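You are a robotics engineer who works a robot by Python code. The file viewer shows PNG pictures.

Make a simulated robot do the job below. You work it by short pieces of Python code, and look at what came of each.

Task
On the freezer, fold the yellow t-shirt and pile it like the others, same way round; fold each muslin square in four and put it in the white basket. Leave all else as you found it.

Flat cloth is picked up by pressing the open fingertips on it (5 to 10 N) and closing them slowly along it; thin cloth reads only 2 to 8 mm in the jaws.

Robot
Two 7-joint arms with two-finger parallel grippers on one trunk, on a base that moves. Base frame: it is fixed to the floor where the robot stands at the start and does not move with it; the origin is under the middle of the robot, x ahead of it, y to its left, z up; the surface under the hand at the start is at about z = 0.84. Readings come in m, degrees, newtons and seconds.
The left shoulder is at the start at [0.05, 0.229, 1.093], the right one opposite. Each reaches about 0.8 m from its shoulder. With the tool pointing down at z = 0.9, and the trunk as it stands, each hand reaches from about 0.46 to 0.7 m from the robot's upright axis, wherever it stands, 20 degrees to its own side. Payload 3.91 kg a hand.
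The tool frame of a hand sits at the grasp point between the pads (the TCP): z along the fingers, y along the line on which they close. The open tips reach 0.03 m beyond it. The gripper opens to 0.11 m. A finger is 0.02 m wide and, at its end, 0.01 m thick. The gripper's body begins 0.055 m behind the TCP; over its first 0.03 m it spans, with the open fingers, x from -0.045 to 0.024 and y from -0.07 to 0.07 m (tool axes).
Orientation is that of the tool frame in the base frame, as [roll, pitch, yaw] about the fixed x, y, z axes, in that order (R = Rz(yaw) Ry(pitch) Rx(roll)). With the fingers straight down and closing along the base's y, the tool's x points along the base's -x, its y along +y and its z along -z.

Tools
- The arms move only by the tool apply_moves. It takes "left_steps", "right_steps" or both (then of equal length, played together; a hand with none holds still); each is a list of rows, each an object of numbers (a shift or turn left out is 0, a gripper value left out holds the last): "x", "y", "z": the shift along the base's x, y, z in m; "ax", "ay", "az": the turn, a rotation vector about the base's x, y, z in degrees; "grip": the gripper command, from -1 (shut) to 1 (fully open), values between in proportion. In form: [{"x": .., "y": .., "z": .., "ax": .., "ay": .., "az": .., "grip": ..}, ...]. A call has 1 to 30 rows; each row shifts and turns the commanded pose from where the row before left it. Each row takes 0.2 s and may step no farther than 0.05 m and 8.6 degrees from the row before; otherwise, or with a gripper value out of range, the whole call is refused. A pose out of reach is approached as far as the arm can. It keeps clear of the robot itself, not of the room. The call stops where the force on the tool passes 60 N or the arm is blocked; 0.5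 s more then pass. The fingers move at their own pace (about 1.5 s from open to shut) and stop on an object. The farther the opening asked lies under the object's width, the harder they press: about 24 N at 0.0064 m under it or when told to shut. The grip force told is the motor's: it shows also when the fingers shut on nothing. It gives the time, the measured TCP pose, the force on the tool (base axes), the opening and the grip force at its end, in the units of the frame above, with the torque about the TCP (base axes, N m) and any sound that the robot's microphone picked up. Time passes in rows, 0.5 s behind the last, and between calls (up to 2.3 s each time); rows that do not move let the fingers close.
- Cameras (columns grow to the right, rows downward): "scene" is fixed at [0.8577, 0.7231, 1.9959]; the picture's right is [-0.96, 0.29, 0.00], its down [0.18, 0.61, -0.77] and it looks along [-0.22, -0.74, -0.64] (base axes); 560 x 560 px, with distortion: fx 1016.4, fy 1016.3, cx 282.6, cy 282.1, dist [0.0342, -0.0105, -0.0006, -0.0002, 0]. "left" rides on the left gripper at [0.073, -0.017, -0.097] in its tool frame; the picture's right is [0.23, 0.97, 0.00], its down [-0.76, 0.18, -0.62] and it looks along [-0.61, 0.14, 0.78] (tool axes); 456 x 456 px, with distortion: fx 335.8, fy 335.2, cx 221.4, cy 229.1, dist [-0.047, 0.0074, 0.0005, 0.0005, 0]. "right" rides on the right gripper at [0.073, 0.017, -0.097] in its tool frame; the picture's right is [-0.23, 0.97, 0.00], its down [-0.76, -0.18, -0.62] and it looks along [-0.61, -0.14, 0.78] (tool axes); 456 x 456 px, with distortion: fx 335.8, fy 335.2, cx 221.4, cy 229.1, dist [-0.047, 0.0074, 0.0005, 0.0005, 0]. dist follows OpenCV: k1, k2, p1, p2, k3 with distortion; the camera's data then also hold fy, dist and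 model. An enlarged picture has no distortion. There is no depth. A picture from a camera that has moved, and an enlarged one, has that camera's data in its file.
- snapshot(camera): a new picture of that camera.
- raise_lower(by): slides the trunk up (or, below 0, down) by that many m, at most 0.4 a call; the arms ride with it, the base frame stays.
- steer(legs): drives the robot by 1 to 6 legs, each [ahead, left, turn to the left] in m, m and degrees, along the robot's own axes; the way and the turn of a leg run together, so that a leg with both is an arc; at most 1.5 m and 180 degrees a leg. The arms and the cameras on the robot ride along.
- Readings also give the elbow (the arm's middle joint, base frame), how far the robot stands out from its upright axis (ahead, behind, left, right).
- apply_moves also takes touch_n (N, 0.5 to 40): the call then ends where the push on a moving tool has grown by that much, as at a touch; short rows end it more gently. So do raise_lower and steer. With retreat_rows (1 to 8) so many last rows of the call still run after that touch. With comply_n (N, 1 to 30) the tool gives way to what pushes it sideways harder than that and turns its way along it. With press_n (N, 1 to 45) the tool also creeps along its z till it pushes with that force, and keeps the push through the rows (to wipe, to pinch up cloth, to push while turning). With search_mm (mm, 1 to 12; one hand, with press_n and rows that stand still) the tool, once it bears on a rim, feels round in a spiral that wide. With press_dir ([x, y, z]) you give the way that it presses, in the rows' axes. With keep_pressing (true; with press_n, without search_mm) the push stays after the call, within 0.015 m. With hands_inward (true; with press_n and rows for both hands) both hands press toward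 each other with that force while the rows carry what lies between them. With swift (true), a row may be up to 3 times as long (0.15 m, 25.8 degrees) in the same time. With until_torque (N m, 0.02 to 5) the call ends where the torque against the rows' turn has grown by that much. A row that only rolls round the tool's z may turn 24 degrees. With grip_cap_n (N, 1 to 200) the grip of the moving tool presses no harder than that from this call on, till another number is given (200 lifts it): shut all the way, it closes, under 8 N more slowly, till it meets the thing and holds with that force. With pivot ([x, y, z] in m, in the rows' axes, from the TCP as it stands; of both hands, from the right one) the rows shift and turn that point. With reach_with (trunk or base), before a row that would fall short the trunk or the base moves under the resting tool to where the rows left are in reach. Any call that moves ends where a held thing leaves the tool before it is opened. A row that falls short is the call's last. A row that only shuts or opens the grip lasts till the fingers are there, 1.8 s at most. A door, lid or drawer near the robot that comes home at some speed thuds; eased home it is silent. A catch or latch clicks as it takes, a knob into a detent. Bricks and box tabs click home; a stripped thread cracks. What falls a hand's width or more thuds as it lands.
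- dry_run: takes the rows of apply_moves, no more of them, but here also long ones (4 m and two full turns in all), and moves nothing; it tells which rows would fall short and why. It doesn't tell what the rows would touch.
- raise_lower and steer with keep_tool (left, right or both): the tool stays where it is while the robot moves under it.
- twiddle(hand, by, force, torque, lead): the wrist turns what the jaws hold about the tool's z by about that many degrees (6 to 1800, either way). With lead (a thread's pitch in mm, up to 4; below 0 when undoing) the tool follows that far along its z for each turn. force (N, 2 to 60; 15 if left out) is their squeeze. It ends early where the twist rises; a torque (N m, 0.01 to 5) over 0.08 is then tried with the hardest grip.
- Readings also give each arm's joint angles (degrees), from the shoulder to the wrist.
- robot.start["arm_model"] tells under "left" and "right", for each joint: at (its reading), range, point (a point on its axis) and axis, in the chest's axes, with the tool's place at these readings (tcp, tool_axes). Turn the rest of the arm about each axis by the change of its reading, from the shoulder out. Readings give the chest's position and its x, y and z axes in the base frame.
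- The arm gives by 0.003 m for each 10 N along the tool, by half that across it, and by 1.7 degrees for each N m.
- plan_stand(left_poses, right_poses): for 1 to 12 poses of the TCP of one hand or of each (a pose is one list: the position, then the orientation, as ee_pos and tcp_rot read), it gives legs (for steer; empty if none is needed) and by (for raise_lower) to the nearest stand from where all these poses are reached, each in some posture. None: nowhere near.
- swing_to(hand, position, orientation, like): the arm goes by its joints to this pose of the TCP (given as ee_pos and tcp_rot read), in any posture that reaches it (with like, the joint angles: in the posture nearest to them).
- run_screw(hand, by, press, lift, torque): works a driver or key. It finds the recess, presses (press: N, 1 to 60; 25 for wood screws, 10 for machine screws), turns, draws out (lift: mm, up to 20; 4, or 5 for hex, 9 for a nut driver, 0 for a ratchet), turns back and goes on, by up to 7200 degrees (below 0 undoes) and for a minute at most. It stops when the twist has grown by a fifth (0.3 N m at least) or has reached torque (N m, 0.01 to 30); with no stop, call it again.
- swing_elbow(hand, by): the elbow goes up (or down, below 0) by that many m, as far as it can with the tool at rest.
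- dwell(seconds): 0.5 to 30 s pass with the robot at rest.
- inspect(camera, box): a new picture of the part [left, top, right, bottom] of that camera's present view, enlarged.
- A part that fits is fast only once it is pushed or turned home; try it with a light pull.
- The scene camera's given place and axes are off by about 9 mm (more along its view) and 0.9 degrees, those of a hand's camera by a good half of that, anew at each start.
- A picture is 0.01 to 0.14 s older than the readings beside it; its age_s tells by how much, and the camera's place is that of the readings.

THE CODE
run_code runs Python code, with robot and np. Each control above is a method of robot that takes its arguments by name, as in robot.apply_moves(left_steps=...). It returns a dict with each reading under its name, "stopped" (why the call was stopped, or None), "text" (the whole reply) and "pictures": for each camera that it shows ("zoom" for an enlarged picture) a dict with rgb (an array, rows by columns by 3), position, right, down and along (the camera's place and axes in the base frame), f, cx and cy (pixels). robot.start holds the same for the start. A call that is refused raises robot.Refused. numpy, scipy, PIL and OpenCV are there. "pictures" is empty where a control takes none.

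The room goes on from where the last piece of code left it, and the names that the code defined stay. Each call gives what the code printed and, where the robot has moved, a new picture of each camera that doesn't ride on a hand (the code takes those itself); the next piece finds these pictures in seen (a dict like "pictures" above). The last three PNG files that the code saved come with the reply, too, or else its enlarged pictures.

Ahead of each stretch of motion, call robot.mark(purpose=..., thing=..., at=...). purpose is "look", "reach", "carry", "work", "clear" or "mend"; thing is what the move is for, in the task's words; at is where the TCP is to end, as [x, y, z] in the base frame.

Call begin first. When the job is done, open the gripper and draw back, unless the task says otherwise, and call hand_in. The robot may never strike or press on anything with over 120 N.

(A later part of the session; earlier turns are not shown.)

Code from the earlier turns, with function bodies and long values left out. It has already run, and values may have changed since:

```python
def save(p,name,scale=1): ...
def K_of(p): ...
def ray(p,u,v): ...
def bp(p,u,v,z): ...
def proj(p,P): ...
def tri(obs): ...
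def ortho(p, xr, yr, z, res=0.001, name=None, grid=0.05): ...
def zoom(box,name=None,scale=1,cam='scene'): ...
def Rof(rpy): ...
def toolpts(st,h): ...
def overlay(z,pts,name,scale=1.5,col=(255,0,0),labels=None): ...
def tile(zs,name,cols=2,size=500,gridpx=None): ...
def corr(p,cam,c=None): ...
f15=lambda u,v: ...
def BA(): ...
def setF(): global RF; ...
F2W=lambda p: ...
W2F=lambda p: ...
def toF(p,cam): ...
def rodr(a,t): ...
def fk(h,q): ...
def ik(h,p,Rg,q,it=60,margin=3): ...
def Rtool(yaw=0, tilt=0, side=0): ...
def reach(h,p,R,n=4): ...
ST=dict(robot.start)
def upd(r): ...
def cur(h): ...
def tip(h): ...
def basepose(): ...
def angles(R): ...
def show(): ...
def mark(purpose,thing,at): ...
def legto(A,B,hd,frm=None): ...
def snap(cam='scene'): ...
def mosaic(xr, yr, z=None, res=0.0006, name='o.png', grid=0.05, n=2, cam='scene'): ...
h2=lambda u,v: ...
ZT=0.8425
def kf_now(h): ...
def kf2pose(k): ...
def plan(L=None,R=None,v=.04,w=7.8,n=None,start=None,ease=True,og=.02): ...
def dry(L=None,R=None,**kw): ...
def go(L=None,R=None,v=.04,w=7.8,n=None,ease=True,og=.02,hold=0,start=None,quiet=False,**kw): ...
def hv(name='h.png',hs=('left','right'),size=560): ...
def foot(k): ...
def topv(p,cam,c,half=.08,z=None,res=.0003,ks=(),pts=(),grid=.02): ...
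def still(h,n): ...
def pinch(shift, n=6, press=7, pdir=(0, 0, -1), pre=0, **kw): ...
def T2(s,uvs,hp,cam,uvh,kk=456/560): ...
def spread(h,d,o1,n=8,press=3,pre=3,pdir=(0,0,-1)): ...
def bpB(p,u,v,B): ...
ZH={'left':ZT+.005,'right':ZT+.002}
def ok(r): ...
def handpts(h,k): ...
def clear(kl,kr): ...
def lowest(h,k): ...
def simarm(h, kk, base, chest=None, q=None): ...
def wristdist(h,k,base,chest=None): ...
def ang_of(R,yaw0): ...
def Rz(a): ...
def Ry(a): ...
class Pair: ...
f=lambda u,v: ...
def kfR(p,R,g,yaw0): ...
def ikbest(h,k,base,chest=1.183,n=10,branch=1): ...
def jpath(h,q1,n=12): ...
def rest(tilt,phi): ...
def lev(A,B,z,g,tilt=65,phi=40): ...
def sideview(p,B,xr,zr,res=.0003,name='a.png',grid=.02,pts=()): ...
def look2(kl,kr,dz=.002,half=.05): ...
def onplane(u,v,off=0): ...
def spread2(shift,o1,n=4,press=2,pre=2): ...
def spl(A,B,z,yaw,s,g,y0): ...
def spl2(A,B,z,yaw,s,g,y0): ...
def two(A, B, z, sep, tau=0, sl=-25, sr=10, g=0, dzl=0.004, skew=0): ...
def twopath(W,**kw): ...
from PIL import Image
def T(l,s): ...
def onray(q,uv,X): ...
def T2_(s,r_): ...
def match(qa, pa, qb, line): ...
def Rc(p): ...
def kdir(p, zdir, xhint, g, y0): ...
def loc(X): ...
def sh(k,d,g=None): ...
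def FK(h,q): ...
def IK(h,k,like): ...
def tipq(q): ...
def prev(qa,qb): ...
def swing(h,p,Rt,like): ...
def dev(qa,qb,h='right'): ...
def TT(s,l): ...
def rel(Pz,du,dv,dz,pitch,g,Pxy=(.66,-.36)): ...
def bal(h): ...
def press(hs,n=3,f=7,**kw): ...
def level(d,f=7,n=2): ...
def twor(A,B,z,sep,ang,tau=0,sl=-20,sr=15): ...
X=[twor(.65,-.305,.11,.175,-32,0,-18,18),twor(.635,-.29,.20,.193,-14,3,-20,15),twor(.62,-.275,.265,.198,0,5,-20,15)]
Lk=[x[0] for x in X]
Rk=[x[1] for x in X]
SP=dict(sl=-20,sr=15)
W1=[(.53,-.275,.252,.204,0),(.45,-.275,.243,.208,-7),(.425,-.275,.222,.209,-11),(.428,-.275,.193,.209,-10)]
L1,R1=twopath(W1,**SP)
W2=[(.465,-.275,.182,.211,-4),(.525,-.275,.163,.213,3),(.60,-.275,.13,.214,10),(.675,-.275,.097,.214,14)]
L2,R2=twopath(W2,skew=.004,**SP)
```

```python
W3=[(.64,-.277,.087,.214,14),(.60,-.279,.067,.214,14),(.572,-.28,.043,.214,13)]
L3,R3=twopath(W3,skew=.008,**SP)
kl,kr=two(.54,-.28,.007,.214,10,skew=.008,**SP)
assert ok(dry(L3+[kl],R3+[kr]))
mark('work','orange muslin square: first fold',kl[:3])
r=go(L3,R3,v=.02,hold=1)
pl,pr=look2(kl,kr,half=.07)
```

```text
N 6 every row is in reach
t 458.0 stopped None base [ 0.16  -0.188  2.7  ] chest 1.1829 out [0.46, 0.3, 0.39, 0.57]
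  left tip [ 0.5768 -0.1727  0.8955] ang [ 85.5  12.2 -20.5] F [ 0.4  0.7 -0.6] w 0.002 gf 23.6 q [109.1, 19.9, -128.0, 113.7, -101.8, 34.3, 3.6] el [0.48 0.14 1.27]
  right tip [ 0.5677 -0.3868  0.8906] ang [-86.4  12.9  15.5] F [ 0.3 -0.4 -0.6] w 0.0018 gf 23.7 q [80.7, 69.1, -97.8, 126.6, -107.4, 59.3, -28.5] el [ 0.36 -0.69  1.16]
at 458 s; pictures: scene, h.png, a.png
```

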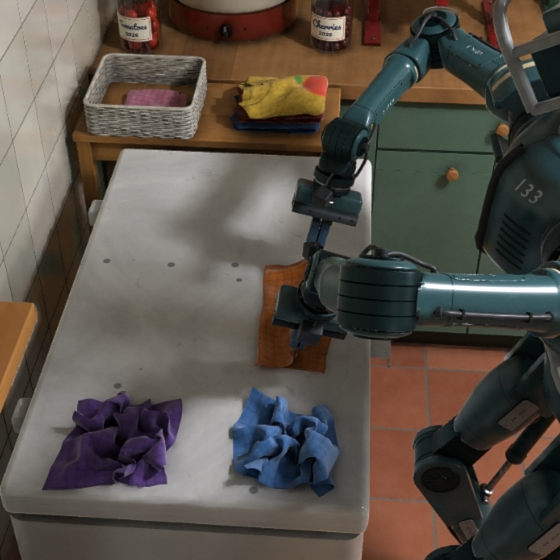

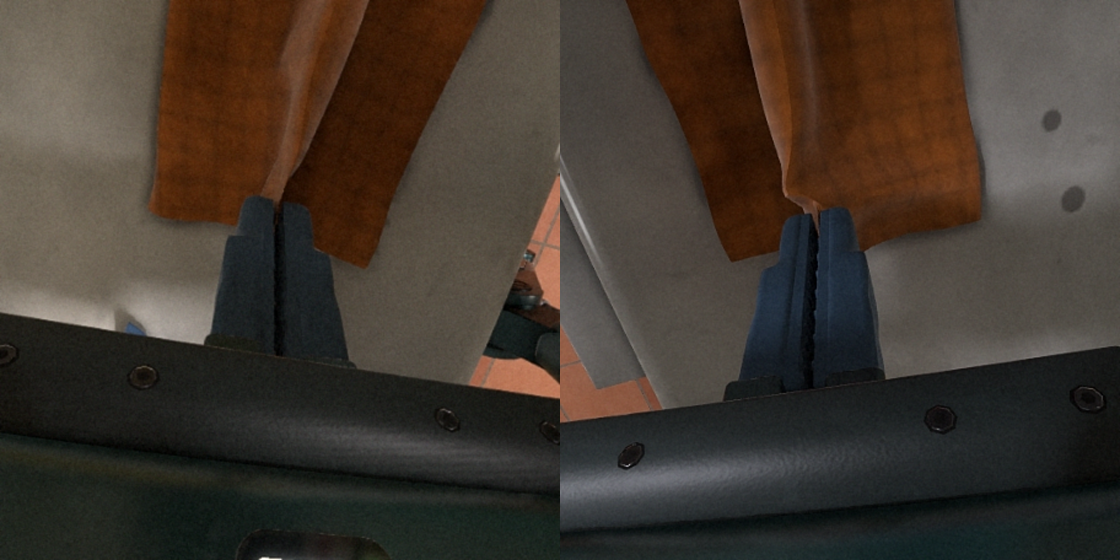

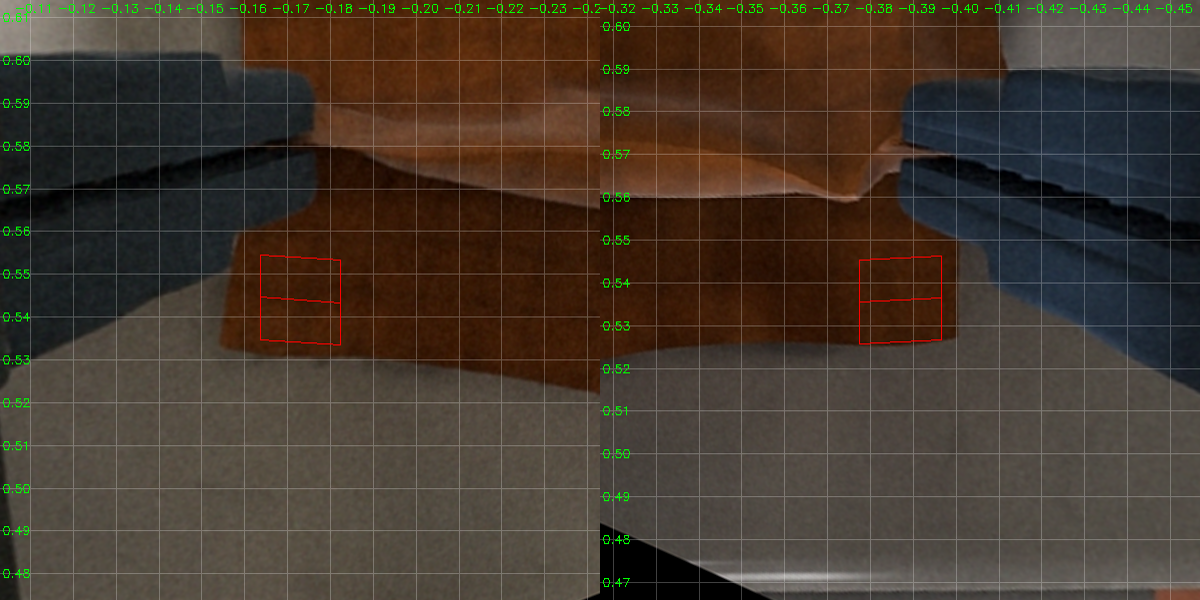

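```python
L4,R4=twopath([(.553,-.2785,.024,.215,12),(.540,-.278,.007,.215,10)],skew=.003,**SP)
Lo,Ro=twopath([(.5265,-.278,.008,.215,5)],skew=.003,g=.028,**SP)
assert ok(dry(L4+Lo,R4+Ro))
mark('work','orange muslin square: first fold',L4[-1][:3])
r=go(L4,R4,v=.012,hold=1,quiet=True)
mark('clear','orange muslin square',Lo[-1][:3])
r=go(Lo,Ro,v=.01,og=.008,hold=1,grip_cap_n=200)
pl,pr=look2(L4[-1],R4[-1],half=.09)
```

```text
N 4 every row is in reach
t 461.1 stopped None base [ 0.16  -0.188  2.7  ] chest 1.1826 out [0.42, 0.3, 0.4, 0.57]
  left tip [ 0.529  -0.1706  0.8609] ang [ 88.4   5.  -19.9] F [ 0.3  0.8 -0.7] w 0.0281 gf 0.1 q [102.3, 21.6, -126.5, 116.1, -101.3, 36.7, 3.9] el [0.49 0.15 1.23]
  right tip [ 0.5254 -0.3855  0.8556] ang [-88.7   4.9  15.1] F [ 0.4 -0.4 -0.4] w 0.0281 gf 0.1 q [78.7, 68.6, -102.3, 127.0, -104.9, 58.9, -27.8] el [ 0.36 -0.69  1.15]
at 461 s; pictures: scene, h.png, a.png
```

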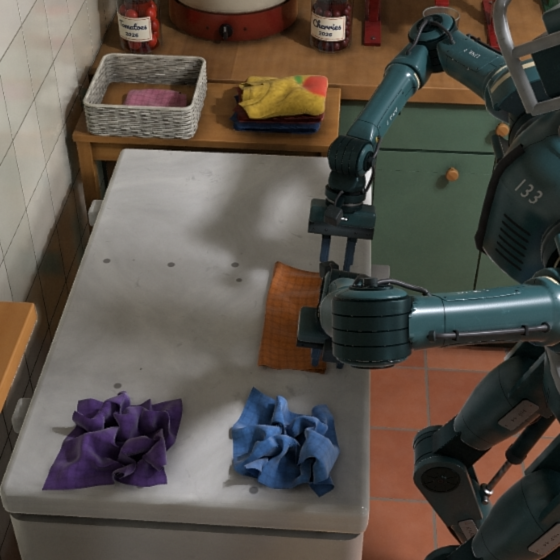

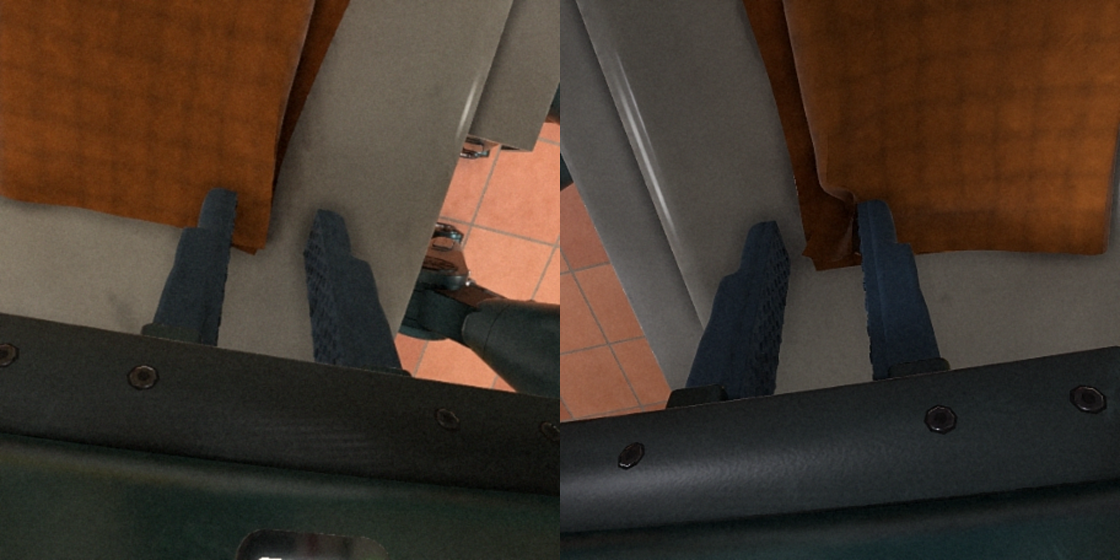

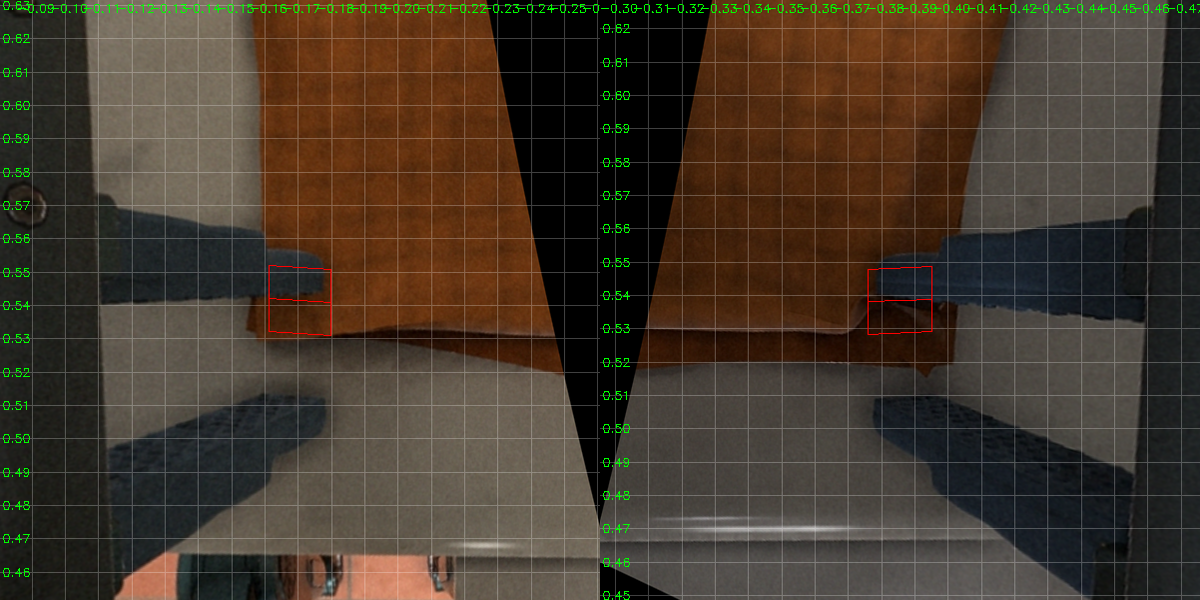

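```python
La,Ra=twopath([(.5265,-.278,.045,.222,5)],skew=.003,g=.03,**SP)
Lb=[La[0],np.array([.48,-.07,ZT+.12,90,0,-18,.03]),np.array([.44,.03,ZT+.15,90,-4,-15,.03])]
Rb=[Ra[0],np.array([.565,-.35,ZT+.07,-130,2,6,.036]),np.array([.625,-.283,ZT+.06,-180,0,0,.036])]
assert ok(dry(Lb,Rb))
mark('reach','orange muslin square: middle of the folded edge',Rb[-1][:3])
r=go(Lb,Rb,hold=1)
pr=snap('right')
im=topv(pr,'right',(.585,-.28),half=.15,z=ZH['right']+.004,res=.0004,grid=.02); Image.fromarray(im).save('a.png')
q,im=mosaic((.46,.74),(-.46,-.10),res=.0004,z=ZT+.004,grid=.02)
M0={h:(np.array(ST[h+'_moment']),np.array(ST[h+'_wrist_force'])) for h in('left','right')}
```

```text
N 17 every row is in reach
t 464.9 stopped None base [ 0.16  -0.188  2.7  ] chest 1.1838 out [0.56, 0.3, 0.58, 0.44]
  left tip [0.4397 0.0308 0.9924] ang [ 90.1  -4.3 -15.2] F [ 0.1  0.3 -0.5] w 0.031 gf 0.0 q [125.6, 71.7, -123.9, 137.2, -70.6, 71.9, -34.0] el [0.29 0.33 1.24]
  right tip [ 0.6256 -0.2822  0.9018] ang [ 1.796e+02 -1.000e-01  2.000e-01] F [ 0.1 -0.5 -0.4] w 0.034 gf 0.0 q [85.7, 32.4, -95.5, 98.2, -94.6, 82.6, 69.3] el [ 0.5  -0.55  1.16]
at 465 s; pictures: scene, a.png, o.png
```

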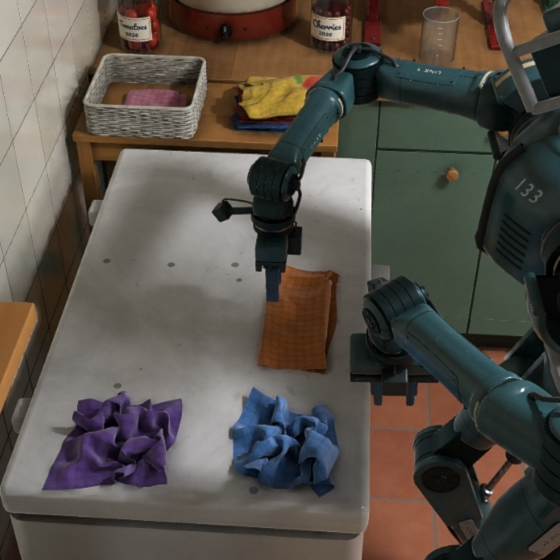

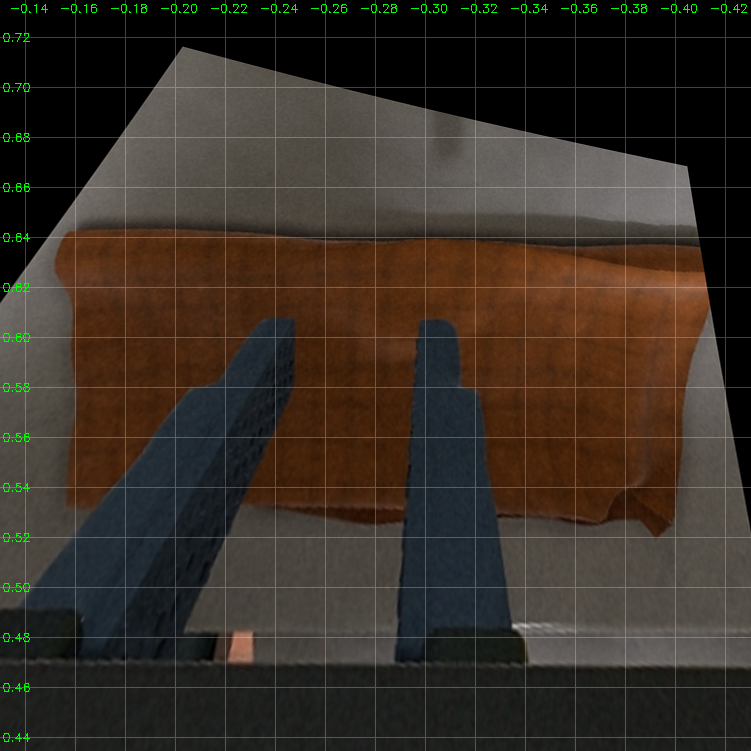

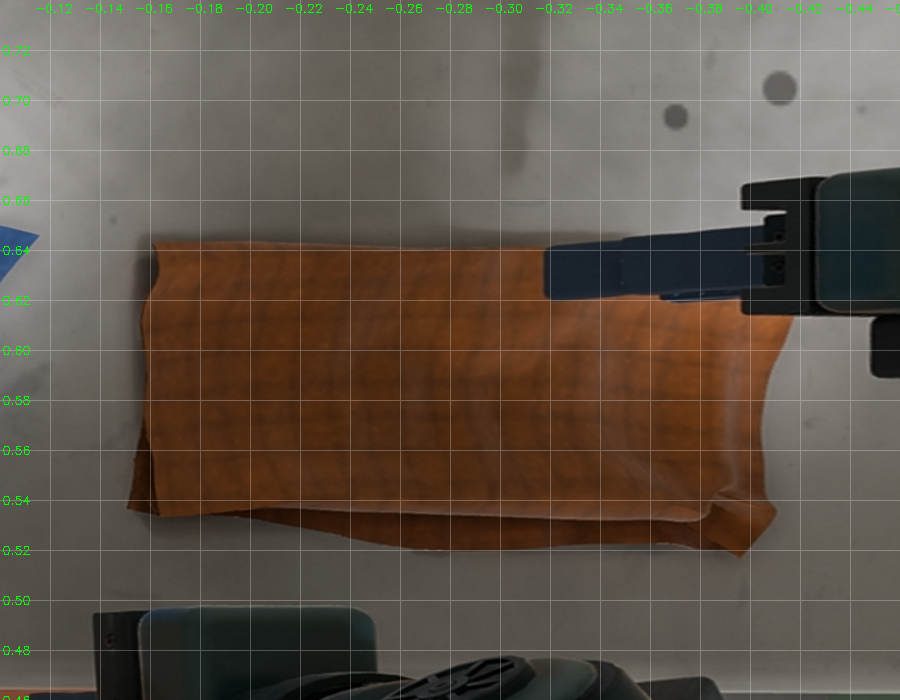

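```python
zs=zoom([245,255,365,375]); pl=snap('left'); tile([zs,pr],'a.png',size=850)
```

```text
at 465 s; pictures: a.png
```

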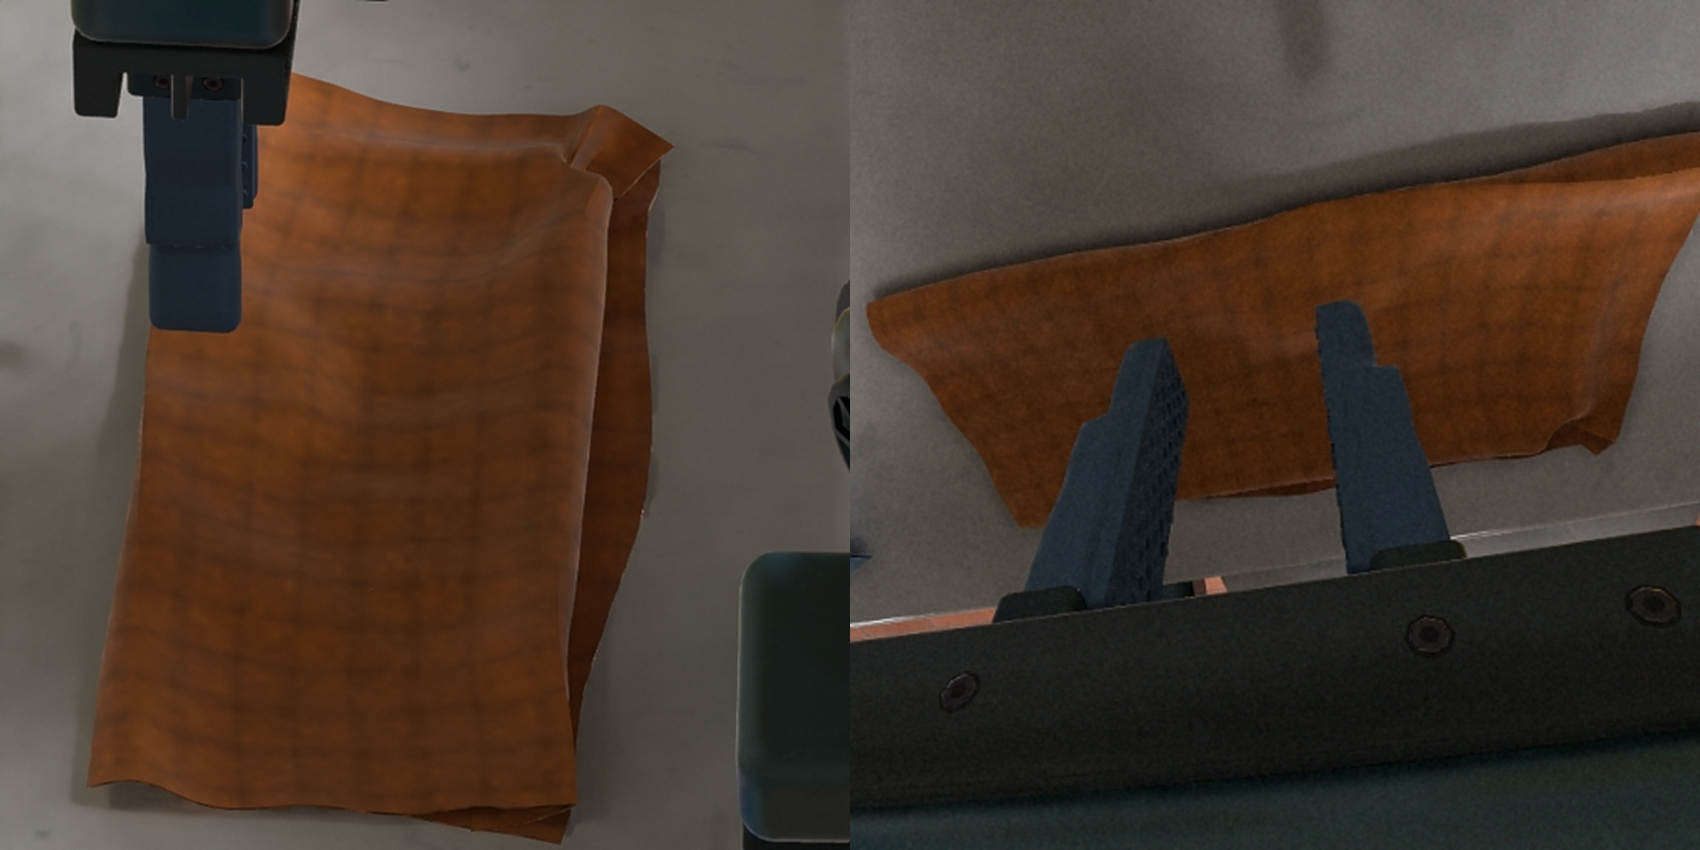

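```python
k=np.array([.626,-.2818,.8505,-181,0,0,.038])
mark('reach','orange muslin square: middle of the folded edge',k[:3])
r=go(None,[k],v=.02,quiet=True)
r=press(('right',),3,f=8,grip_cap_n=200); show(); off,ax=bal('right')
pr=snap('right'); zs=zoom([235,255,365,385]); tile([zs,pr],'a.png',size=750)
```

```text
t 467.1 stopped None base [ 0.16  -0.188  2.7  ] chest 1.1846 out [0.56, 0.3, 0.58, 0.43]
  left tip [0.4392 0.0307 0.9925] ang [ 90.   -4.2 -15.1] F [ 0.   0.2 -0.4] w 0.031 gf 0.0 q [125.5, 71.6, -123.9, 137.2, -70.7, 71.8, -33.9] el [0.29 0.33 1.24]
  right tip [ 0.6258 -0.2821  0.8463] ang [179.2   0.    0.2] F [-0.9 -1.5  8.8] w 0.0371 gf 0.1 q [80.9, 30.8, -99.4, 94.8, -99.0, 76.6, 69.1] el [ 0.5  -0.55  1.14]
right Fz 9.2 centre of pressure along tool y 0.0086 finger at 0.024 y [-0.01 -1.   -0.  ]
at 467 s; pictures: scene, a.png
```

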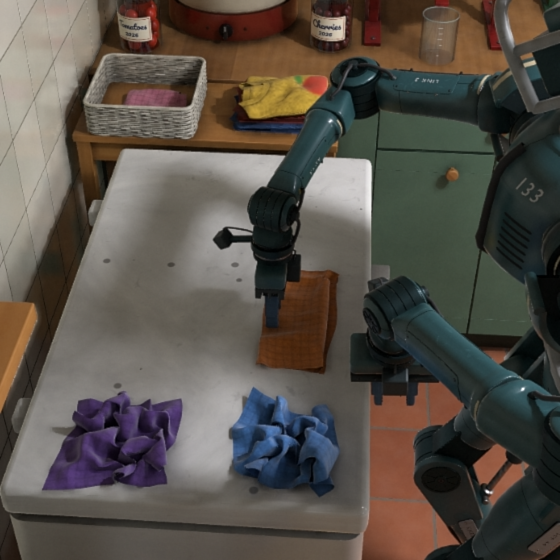

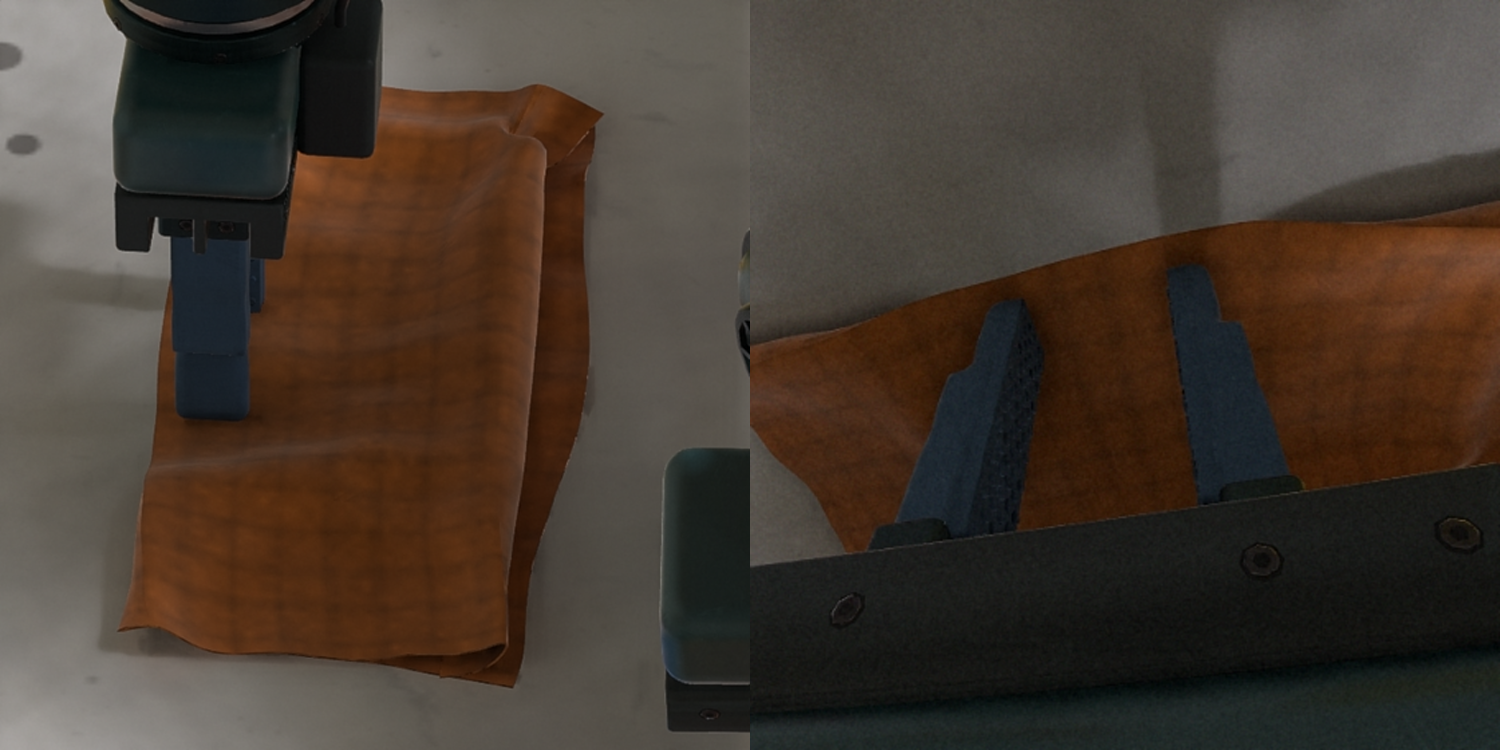

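```python
level({'right':.3},f=8,n=1)
mark('work','orange muslin square: second fold',k[:3]+[0,0,.17])
r=pinch({'right':(0,0)},n=5,pre=0,press=8)
pr=snap('right'); zs=zoom([235,255,365,385]); tile([zs,pr],'a.png',size=750)
```

```text
right Fz 8.2 centre of pressure along tool y -0.0182 finger at 0.024 y [-0.01 -1.    0.  ]
t 470.5 stopped None base [ 0.16  -0.188  2.7  ] chest 1.1845 out [0.56, 0.3, 0.58, 0.43]
  left tip [0.4386 0.0305 0.9924] ang [ 90.   -4.3 -15.1] F [ 0.1  0.  -0.4] w 0.031 gf 0.0 q [125.5, 71.6, -123.9, 137.3, -70.7, 71.9, -33.9] el [0.29 0.33 1.24]
  right tip [ 0.6267 -0.2813  0.8466] ang [179.3   0.5  -0. ] F [ 0.2 -0.5  9.1] w 0.0027 gf 23.3 q [81.0, 30.7, -99.4, 95.0, -99.6, 76.7, 69.4] el [ 0.5  -0.55  1.14]
at 471 s; pictures: scene, a.png
```

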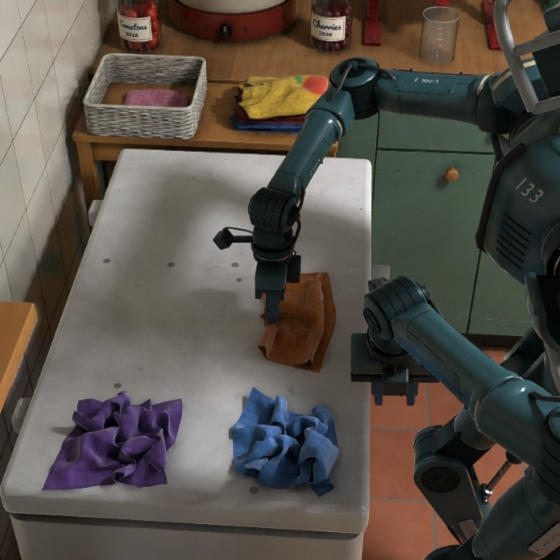

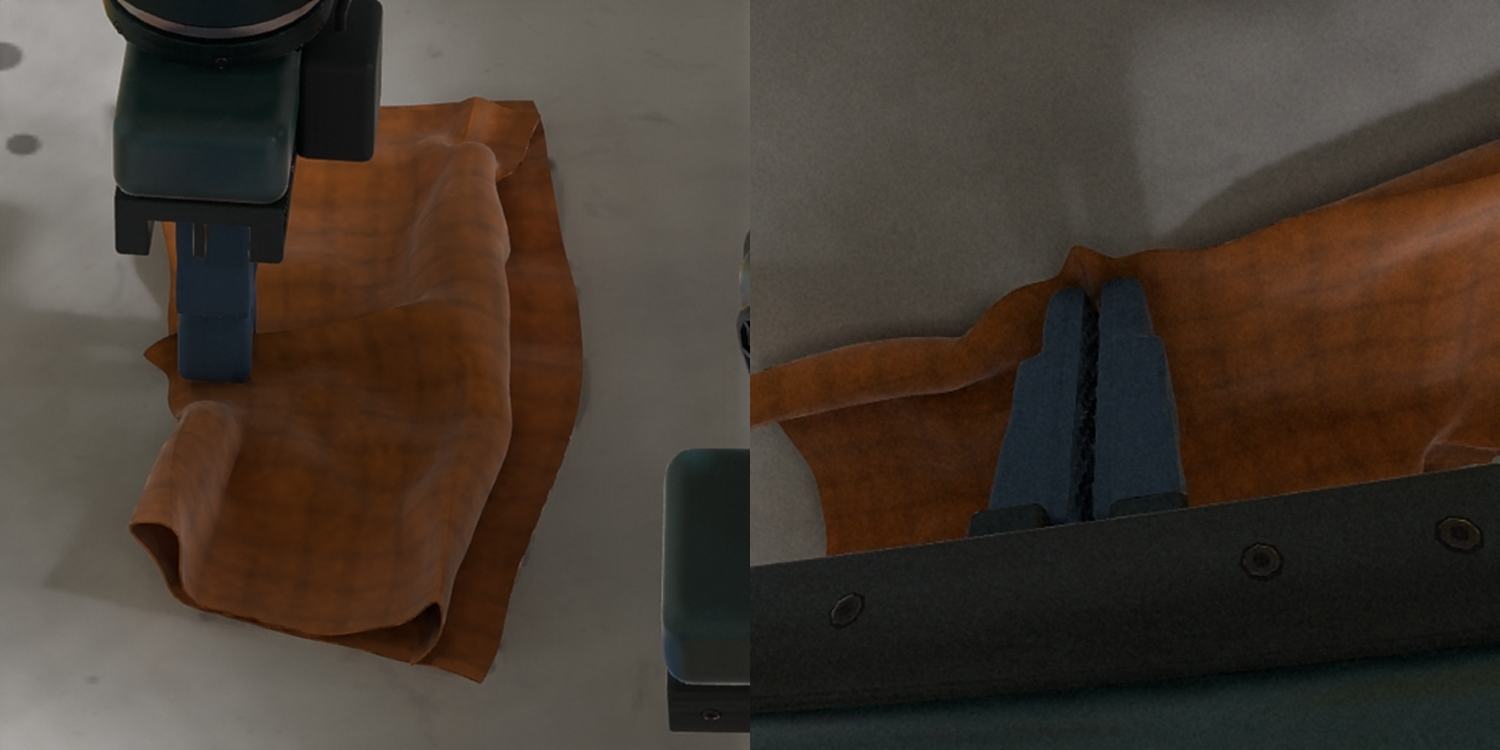

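```python
k1=np.array([.62,-.2815,ZT+.075,-181,8,0,0])
r=go(None,[k1],v=.018,hold=1,grip_cap_n=20)
pr=snap('right'); zs=zoom([225,235,365,375]); tile([zs,pr],'a.png',size=750)
```

```text
t 472.0 stopped None base [ 0.16  -0.188  2.7  ] chest 1.1845 out [0.53, 0.3, 0.58, 0.45]
  left tip [0.4391 0.0305 0.9923] ang [ 90.1  -4.3 -15.1] F [ 0.4  0.1 -0.2] w 0.031 gf 0.0 q [125.5, 71.6, -123.9, 137.3, -70.7, 71.9, -33.9] el [0.29 0.33 1.24]
  right tip [ 0.6194 -0.2826  0.913 ] ang [178.9   7.6  -0.2] F [ 0.1 -0.5 -0.7] w 0.002 gf 21.8 q [87.5, 34.6, -96.8, 106.8, -101.9, 81.2, 77.4] el [ 0.5  -0.56  1.17]
at 472 s; pictures: scene, a.png
```

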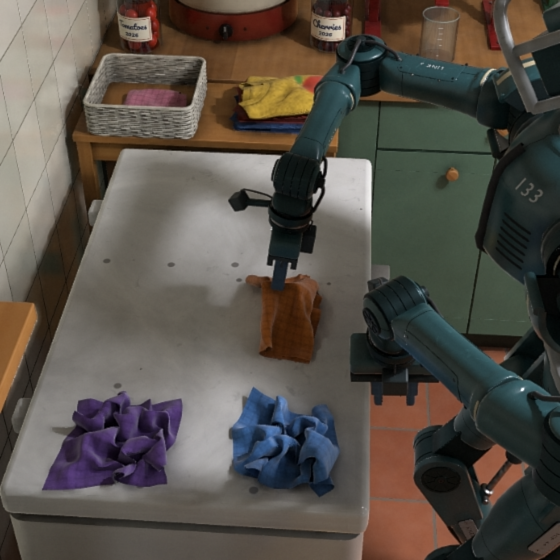

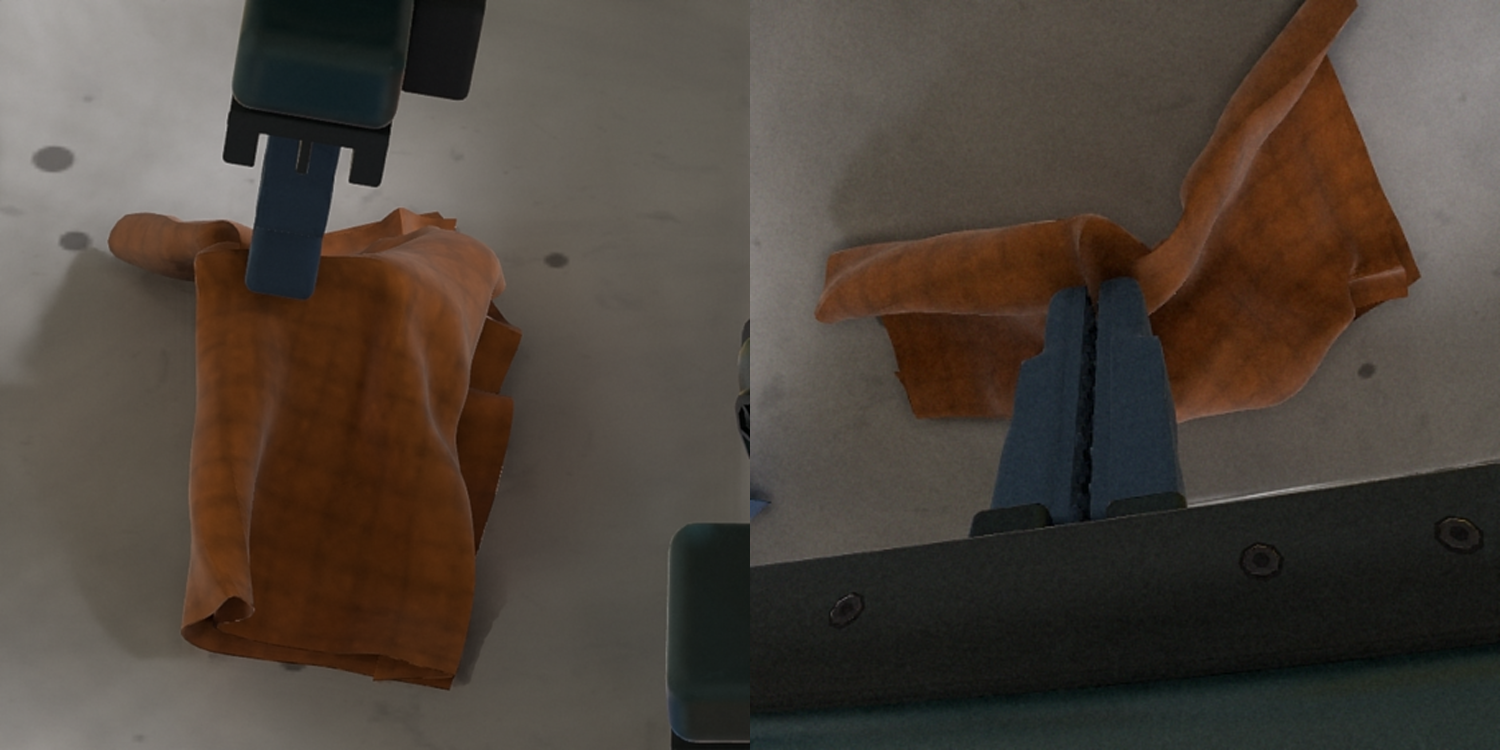

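```python
k1=np.array([.635,-.285,ZT+.19,-181,25,0,0])
r=go(None,[k1],v=.022,hold=2)
pr=snap('right'); zs=zoom([205,200,345,340]); tile([zs,pr],'a.png',size=750)
```

```text
t 473.8 stopped None base [ 0.16  -0.188  2.7  ] chest 1.185 out [0.5, 0.3, 0.58, 0.46]
  left tip [0.4391 0.0305 0.9922] ang [ 90.1  -4.3 -15.1] F [ 0.4  0.1 -0.4] w 0.031 gf 0.1 q [125.5, 71.6, -123.9, 137.3, -70.8, 71.8, -33.9] el [0.29 0.33 1.24]
  right tip [ 0.6346 -0.2849  1.0323] ang [179.  25.   0.] F [ 0.2 -0.5 -0.6] w 0.002 gf 21.4 q [99.6, 38.0, -91.5, 117.9, -106.1, 87.1, 84.1] el [ 0.48 -0.58  1.23]
at 474 s; pictures: scene, a.png
```

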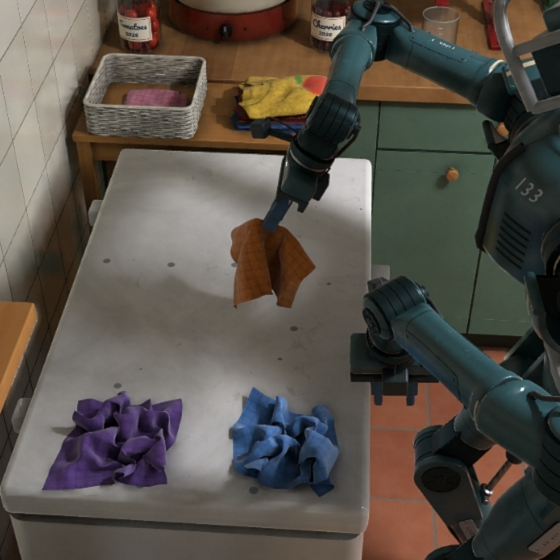

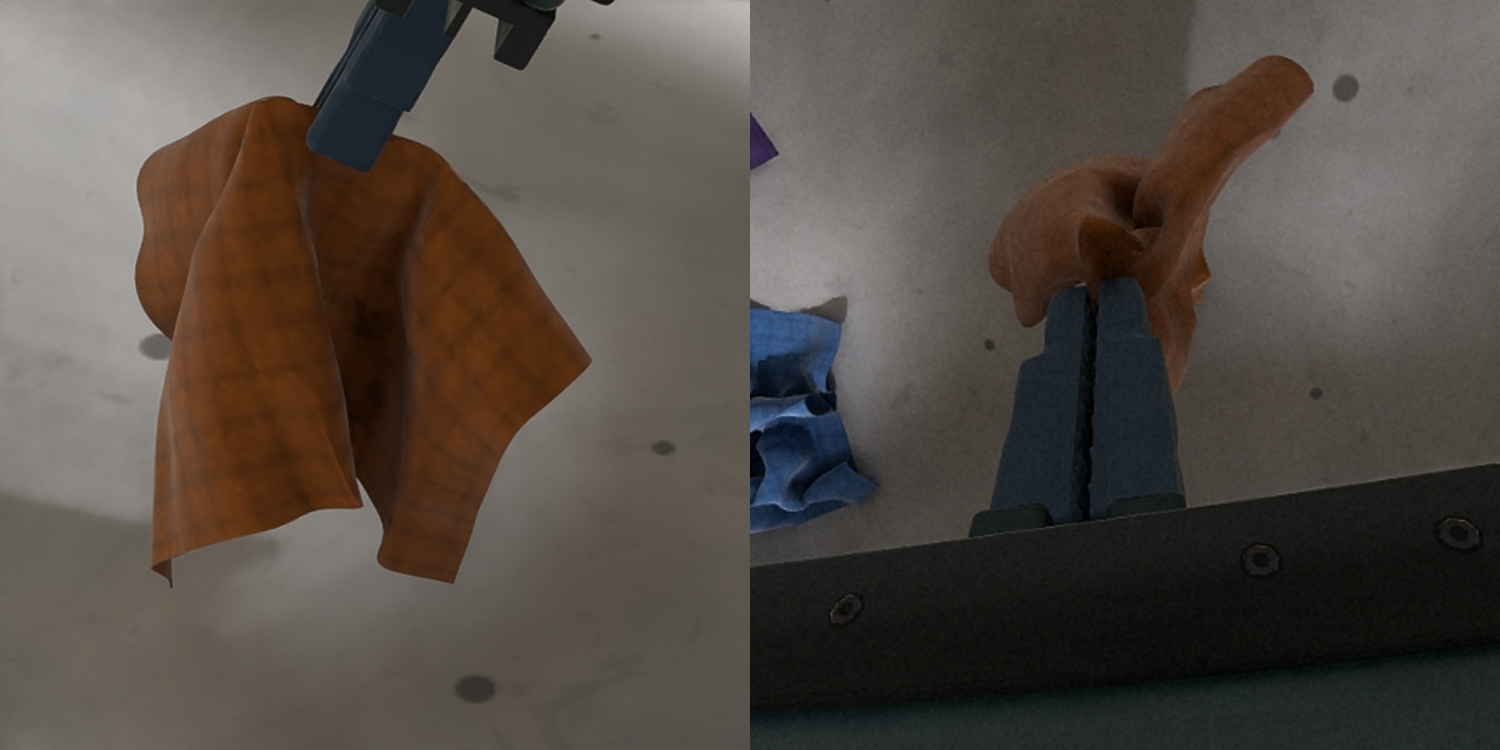

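```python
q=toF(zs,'scene'); P=tip('right')
c0=bpB(q,455*560/750,582*560/750,P[1]+.012); print(c0-P)
for Pn,dps,pitch in (((.68,-.36,.40),-60,28),((.68,-.36,.38),-55,25),((.66,-.38,.38),-60,25)):
    Pn=np.array([Pn[0],Pn[1],ZT+Pn[2]]); cn=Pn+Rz(dps)@(c0-P)
    fh=np.array([np.cos(np.radians(dps)),np.sin(np.radians(dps)),0]); fd=fh*np.cos(np.radians(pitch))+[0,0,np.sin(np.radians(pitch))]
    Rt0=kf2pose(kf_now('right'))[1]
    Rm=[kfR((P+Pn)/2,Rz(dps/2)@Rt0,0,-210),kfR(Pn,Rz(dps)@Rt0,0,-240)]
    kp=kdir(cn-.075*fd+[0,0,.03],fd,(0,0,1),.024,90); kg=kdir(cn+.02*fd,fd,(0,0,1),.024,90)
    Lm=[spl(.52,-.09,ZT+.20,15,-62,.026,90),kp]
    print(np.round(kg,2),round(clear(kg,Rm[-1]),3),round(lowest('left',kg)-ZT,3)); r=dry(Lm+[kg],Rm+[Rm[-1]])
```

```text
[-0.03641889  0.012      -0.16028478]
[ 6.8000e-01 -3.4000e-01  1.0900e+00  7.4830e+01  2.6200e+01 -1.2155e+02
  2.0000e-02] 0.144 0.091
N 21 every row is in reach
[ 6.8000e-01 -3.4000e-01  1.0700e+00  7.3520e+01  3.1320e+01 -1.1965e+02
  2.0000e-02] 0.145 0.08
N 21 every row is in reach
[ 6.600e-01 -3.600e-01  1.070e+00  7.629e+01  2.695e+01 -1.183e+02
  2.000e-02] 0.145 0.08
N 21 every row is in reach
at 475 s; pictures: scene
```

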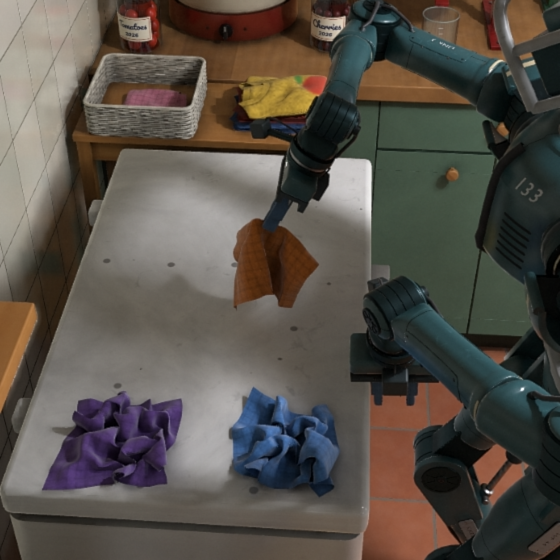

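```python
Pn,dps,pitch=np.array([.68,-.37,ZT+.405]),-60,27
cn=Pn+Rz(dps)@(c0-P); fh=np.array([np.cos(np.radians(dps)),np.sin(np.radians(dps)),0]); fd=fh*np.cos(np.radians(pitch))+[0,0,np.sin(np.radians(pitch))]
Rm=[kfR((P+Pn)/2,Rz(dps/2)@Rt0,0,-210),kfR(Pn,Rz(dps)@Rt0,0,-240)]
kp=kdir(cn-.075*fd+[0,0,.025],fd,(0,0,1),.024,90); Lm=[spl(.52,-.09,ZT+.20,15,-62,.026,90),kp]
assert ok(dry(Lm,Rm))
mark('mend','orange muslin square: take a hanging corner',kp[:3])
r=go(Lm,Rm,hold=3)
pl=snap('left'); zs=zoom([180,70,330,220]); tile([zs,pl],'a.png',size=800)
```

```text
N 15 every row is in reach
t 479.0 stopped None base [ 0.16  -0.188  2.7  ] chest 1.184 out [0.55, 0.3, 0.33, 0.4]
  left tip [ 0.6388 -0.2749  1.0777] ang [  75.1   26.4 -120.3] F [ 0.5  0.5 -0.4] w 0.025 gf 0.1 q [20.7, 9.9, -41.5, 100.0, -37.3, 18.3, -114.3] el [0.32 0.09 0.9 ]
  right tip [ 0.6801 -0.3695  1.2473] ang [116.7  12.3 -21.8] F [ 0.1 -0.3 -0.3] w 0.002 gf 21.1 q [137.4, 22.0, -114.7, 76.3, -71.7, 104.9, 106.2] el [ 0.43 -0.51  1.4 ]
at 479 s; pictures: scene, a.png
```

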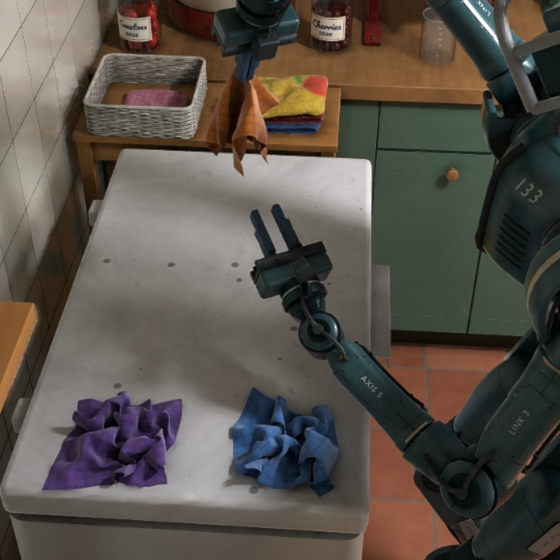

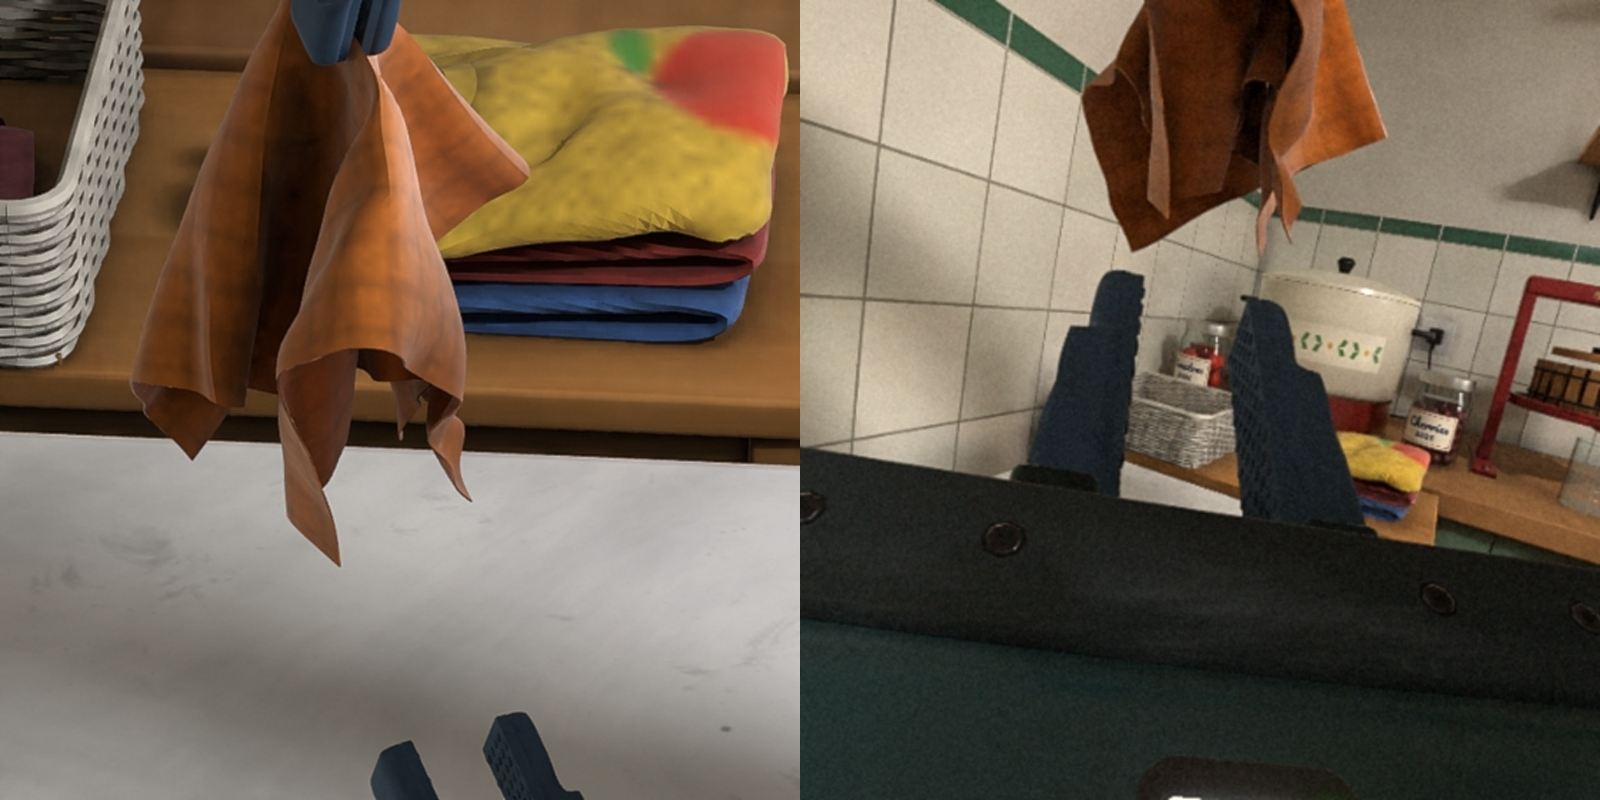

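```python
zs=zoom([205,115,285,195]); zl=zoom([160,10,310,160],cam='left'); tile([zs,zl],'a.png',size=800)
```

```text
at 481 s; pictures: a.png
```

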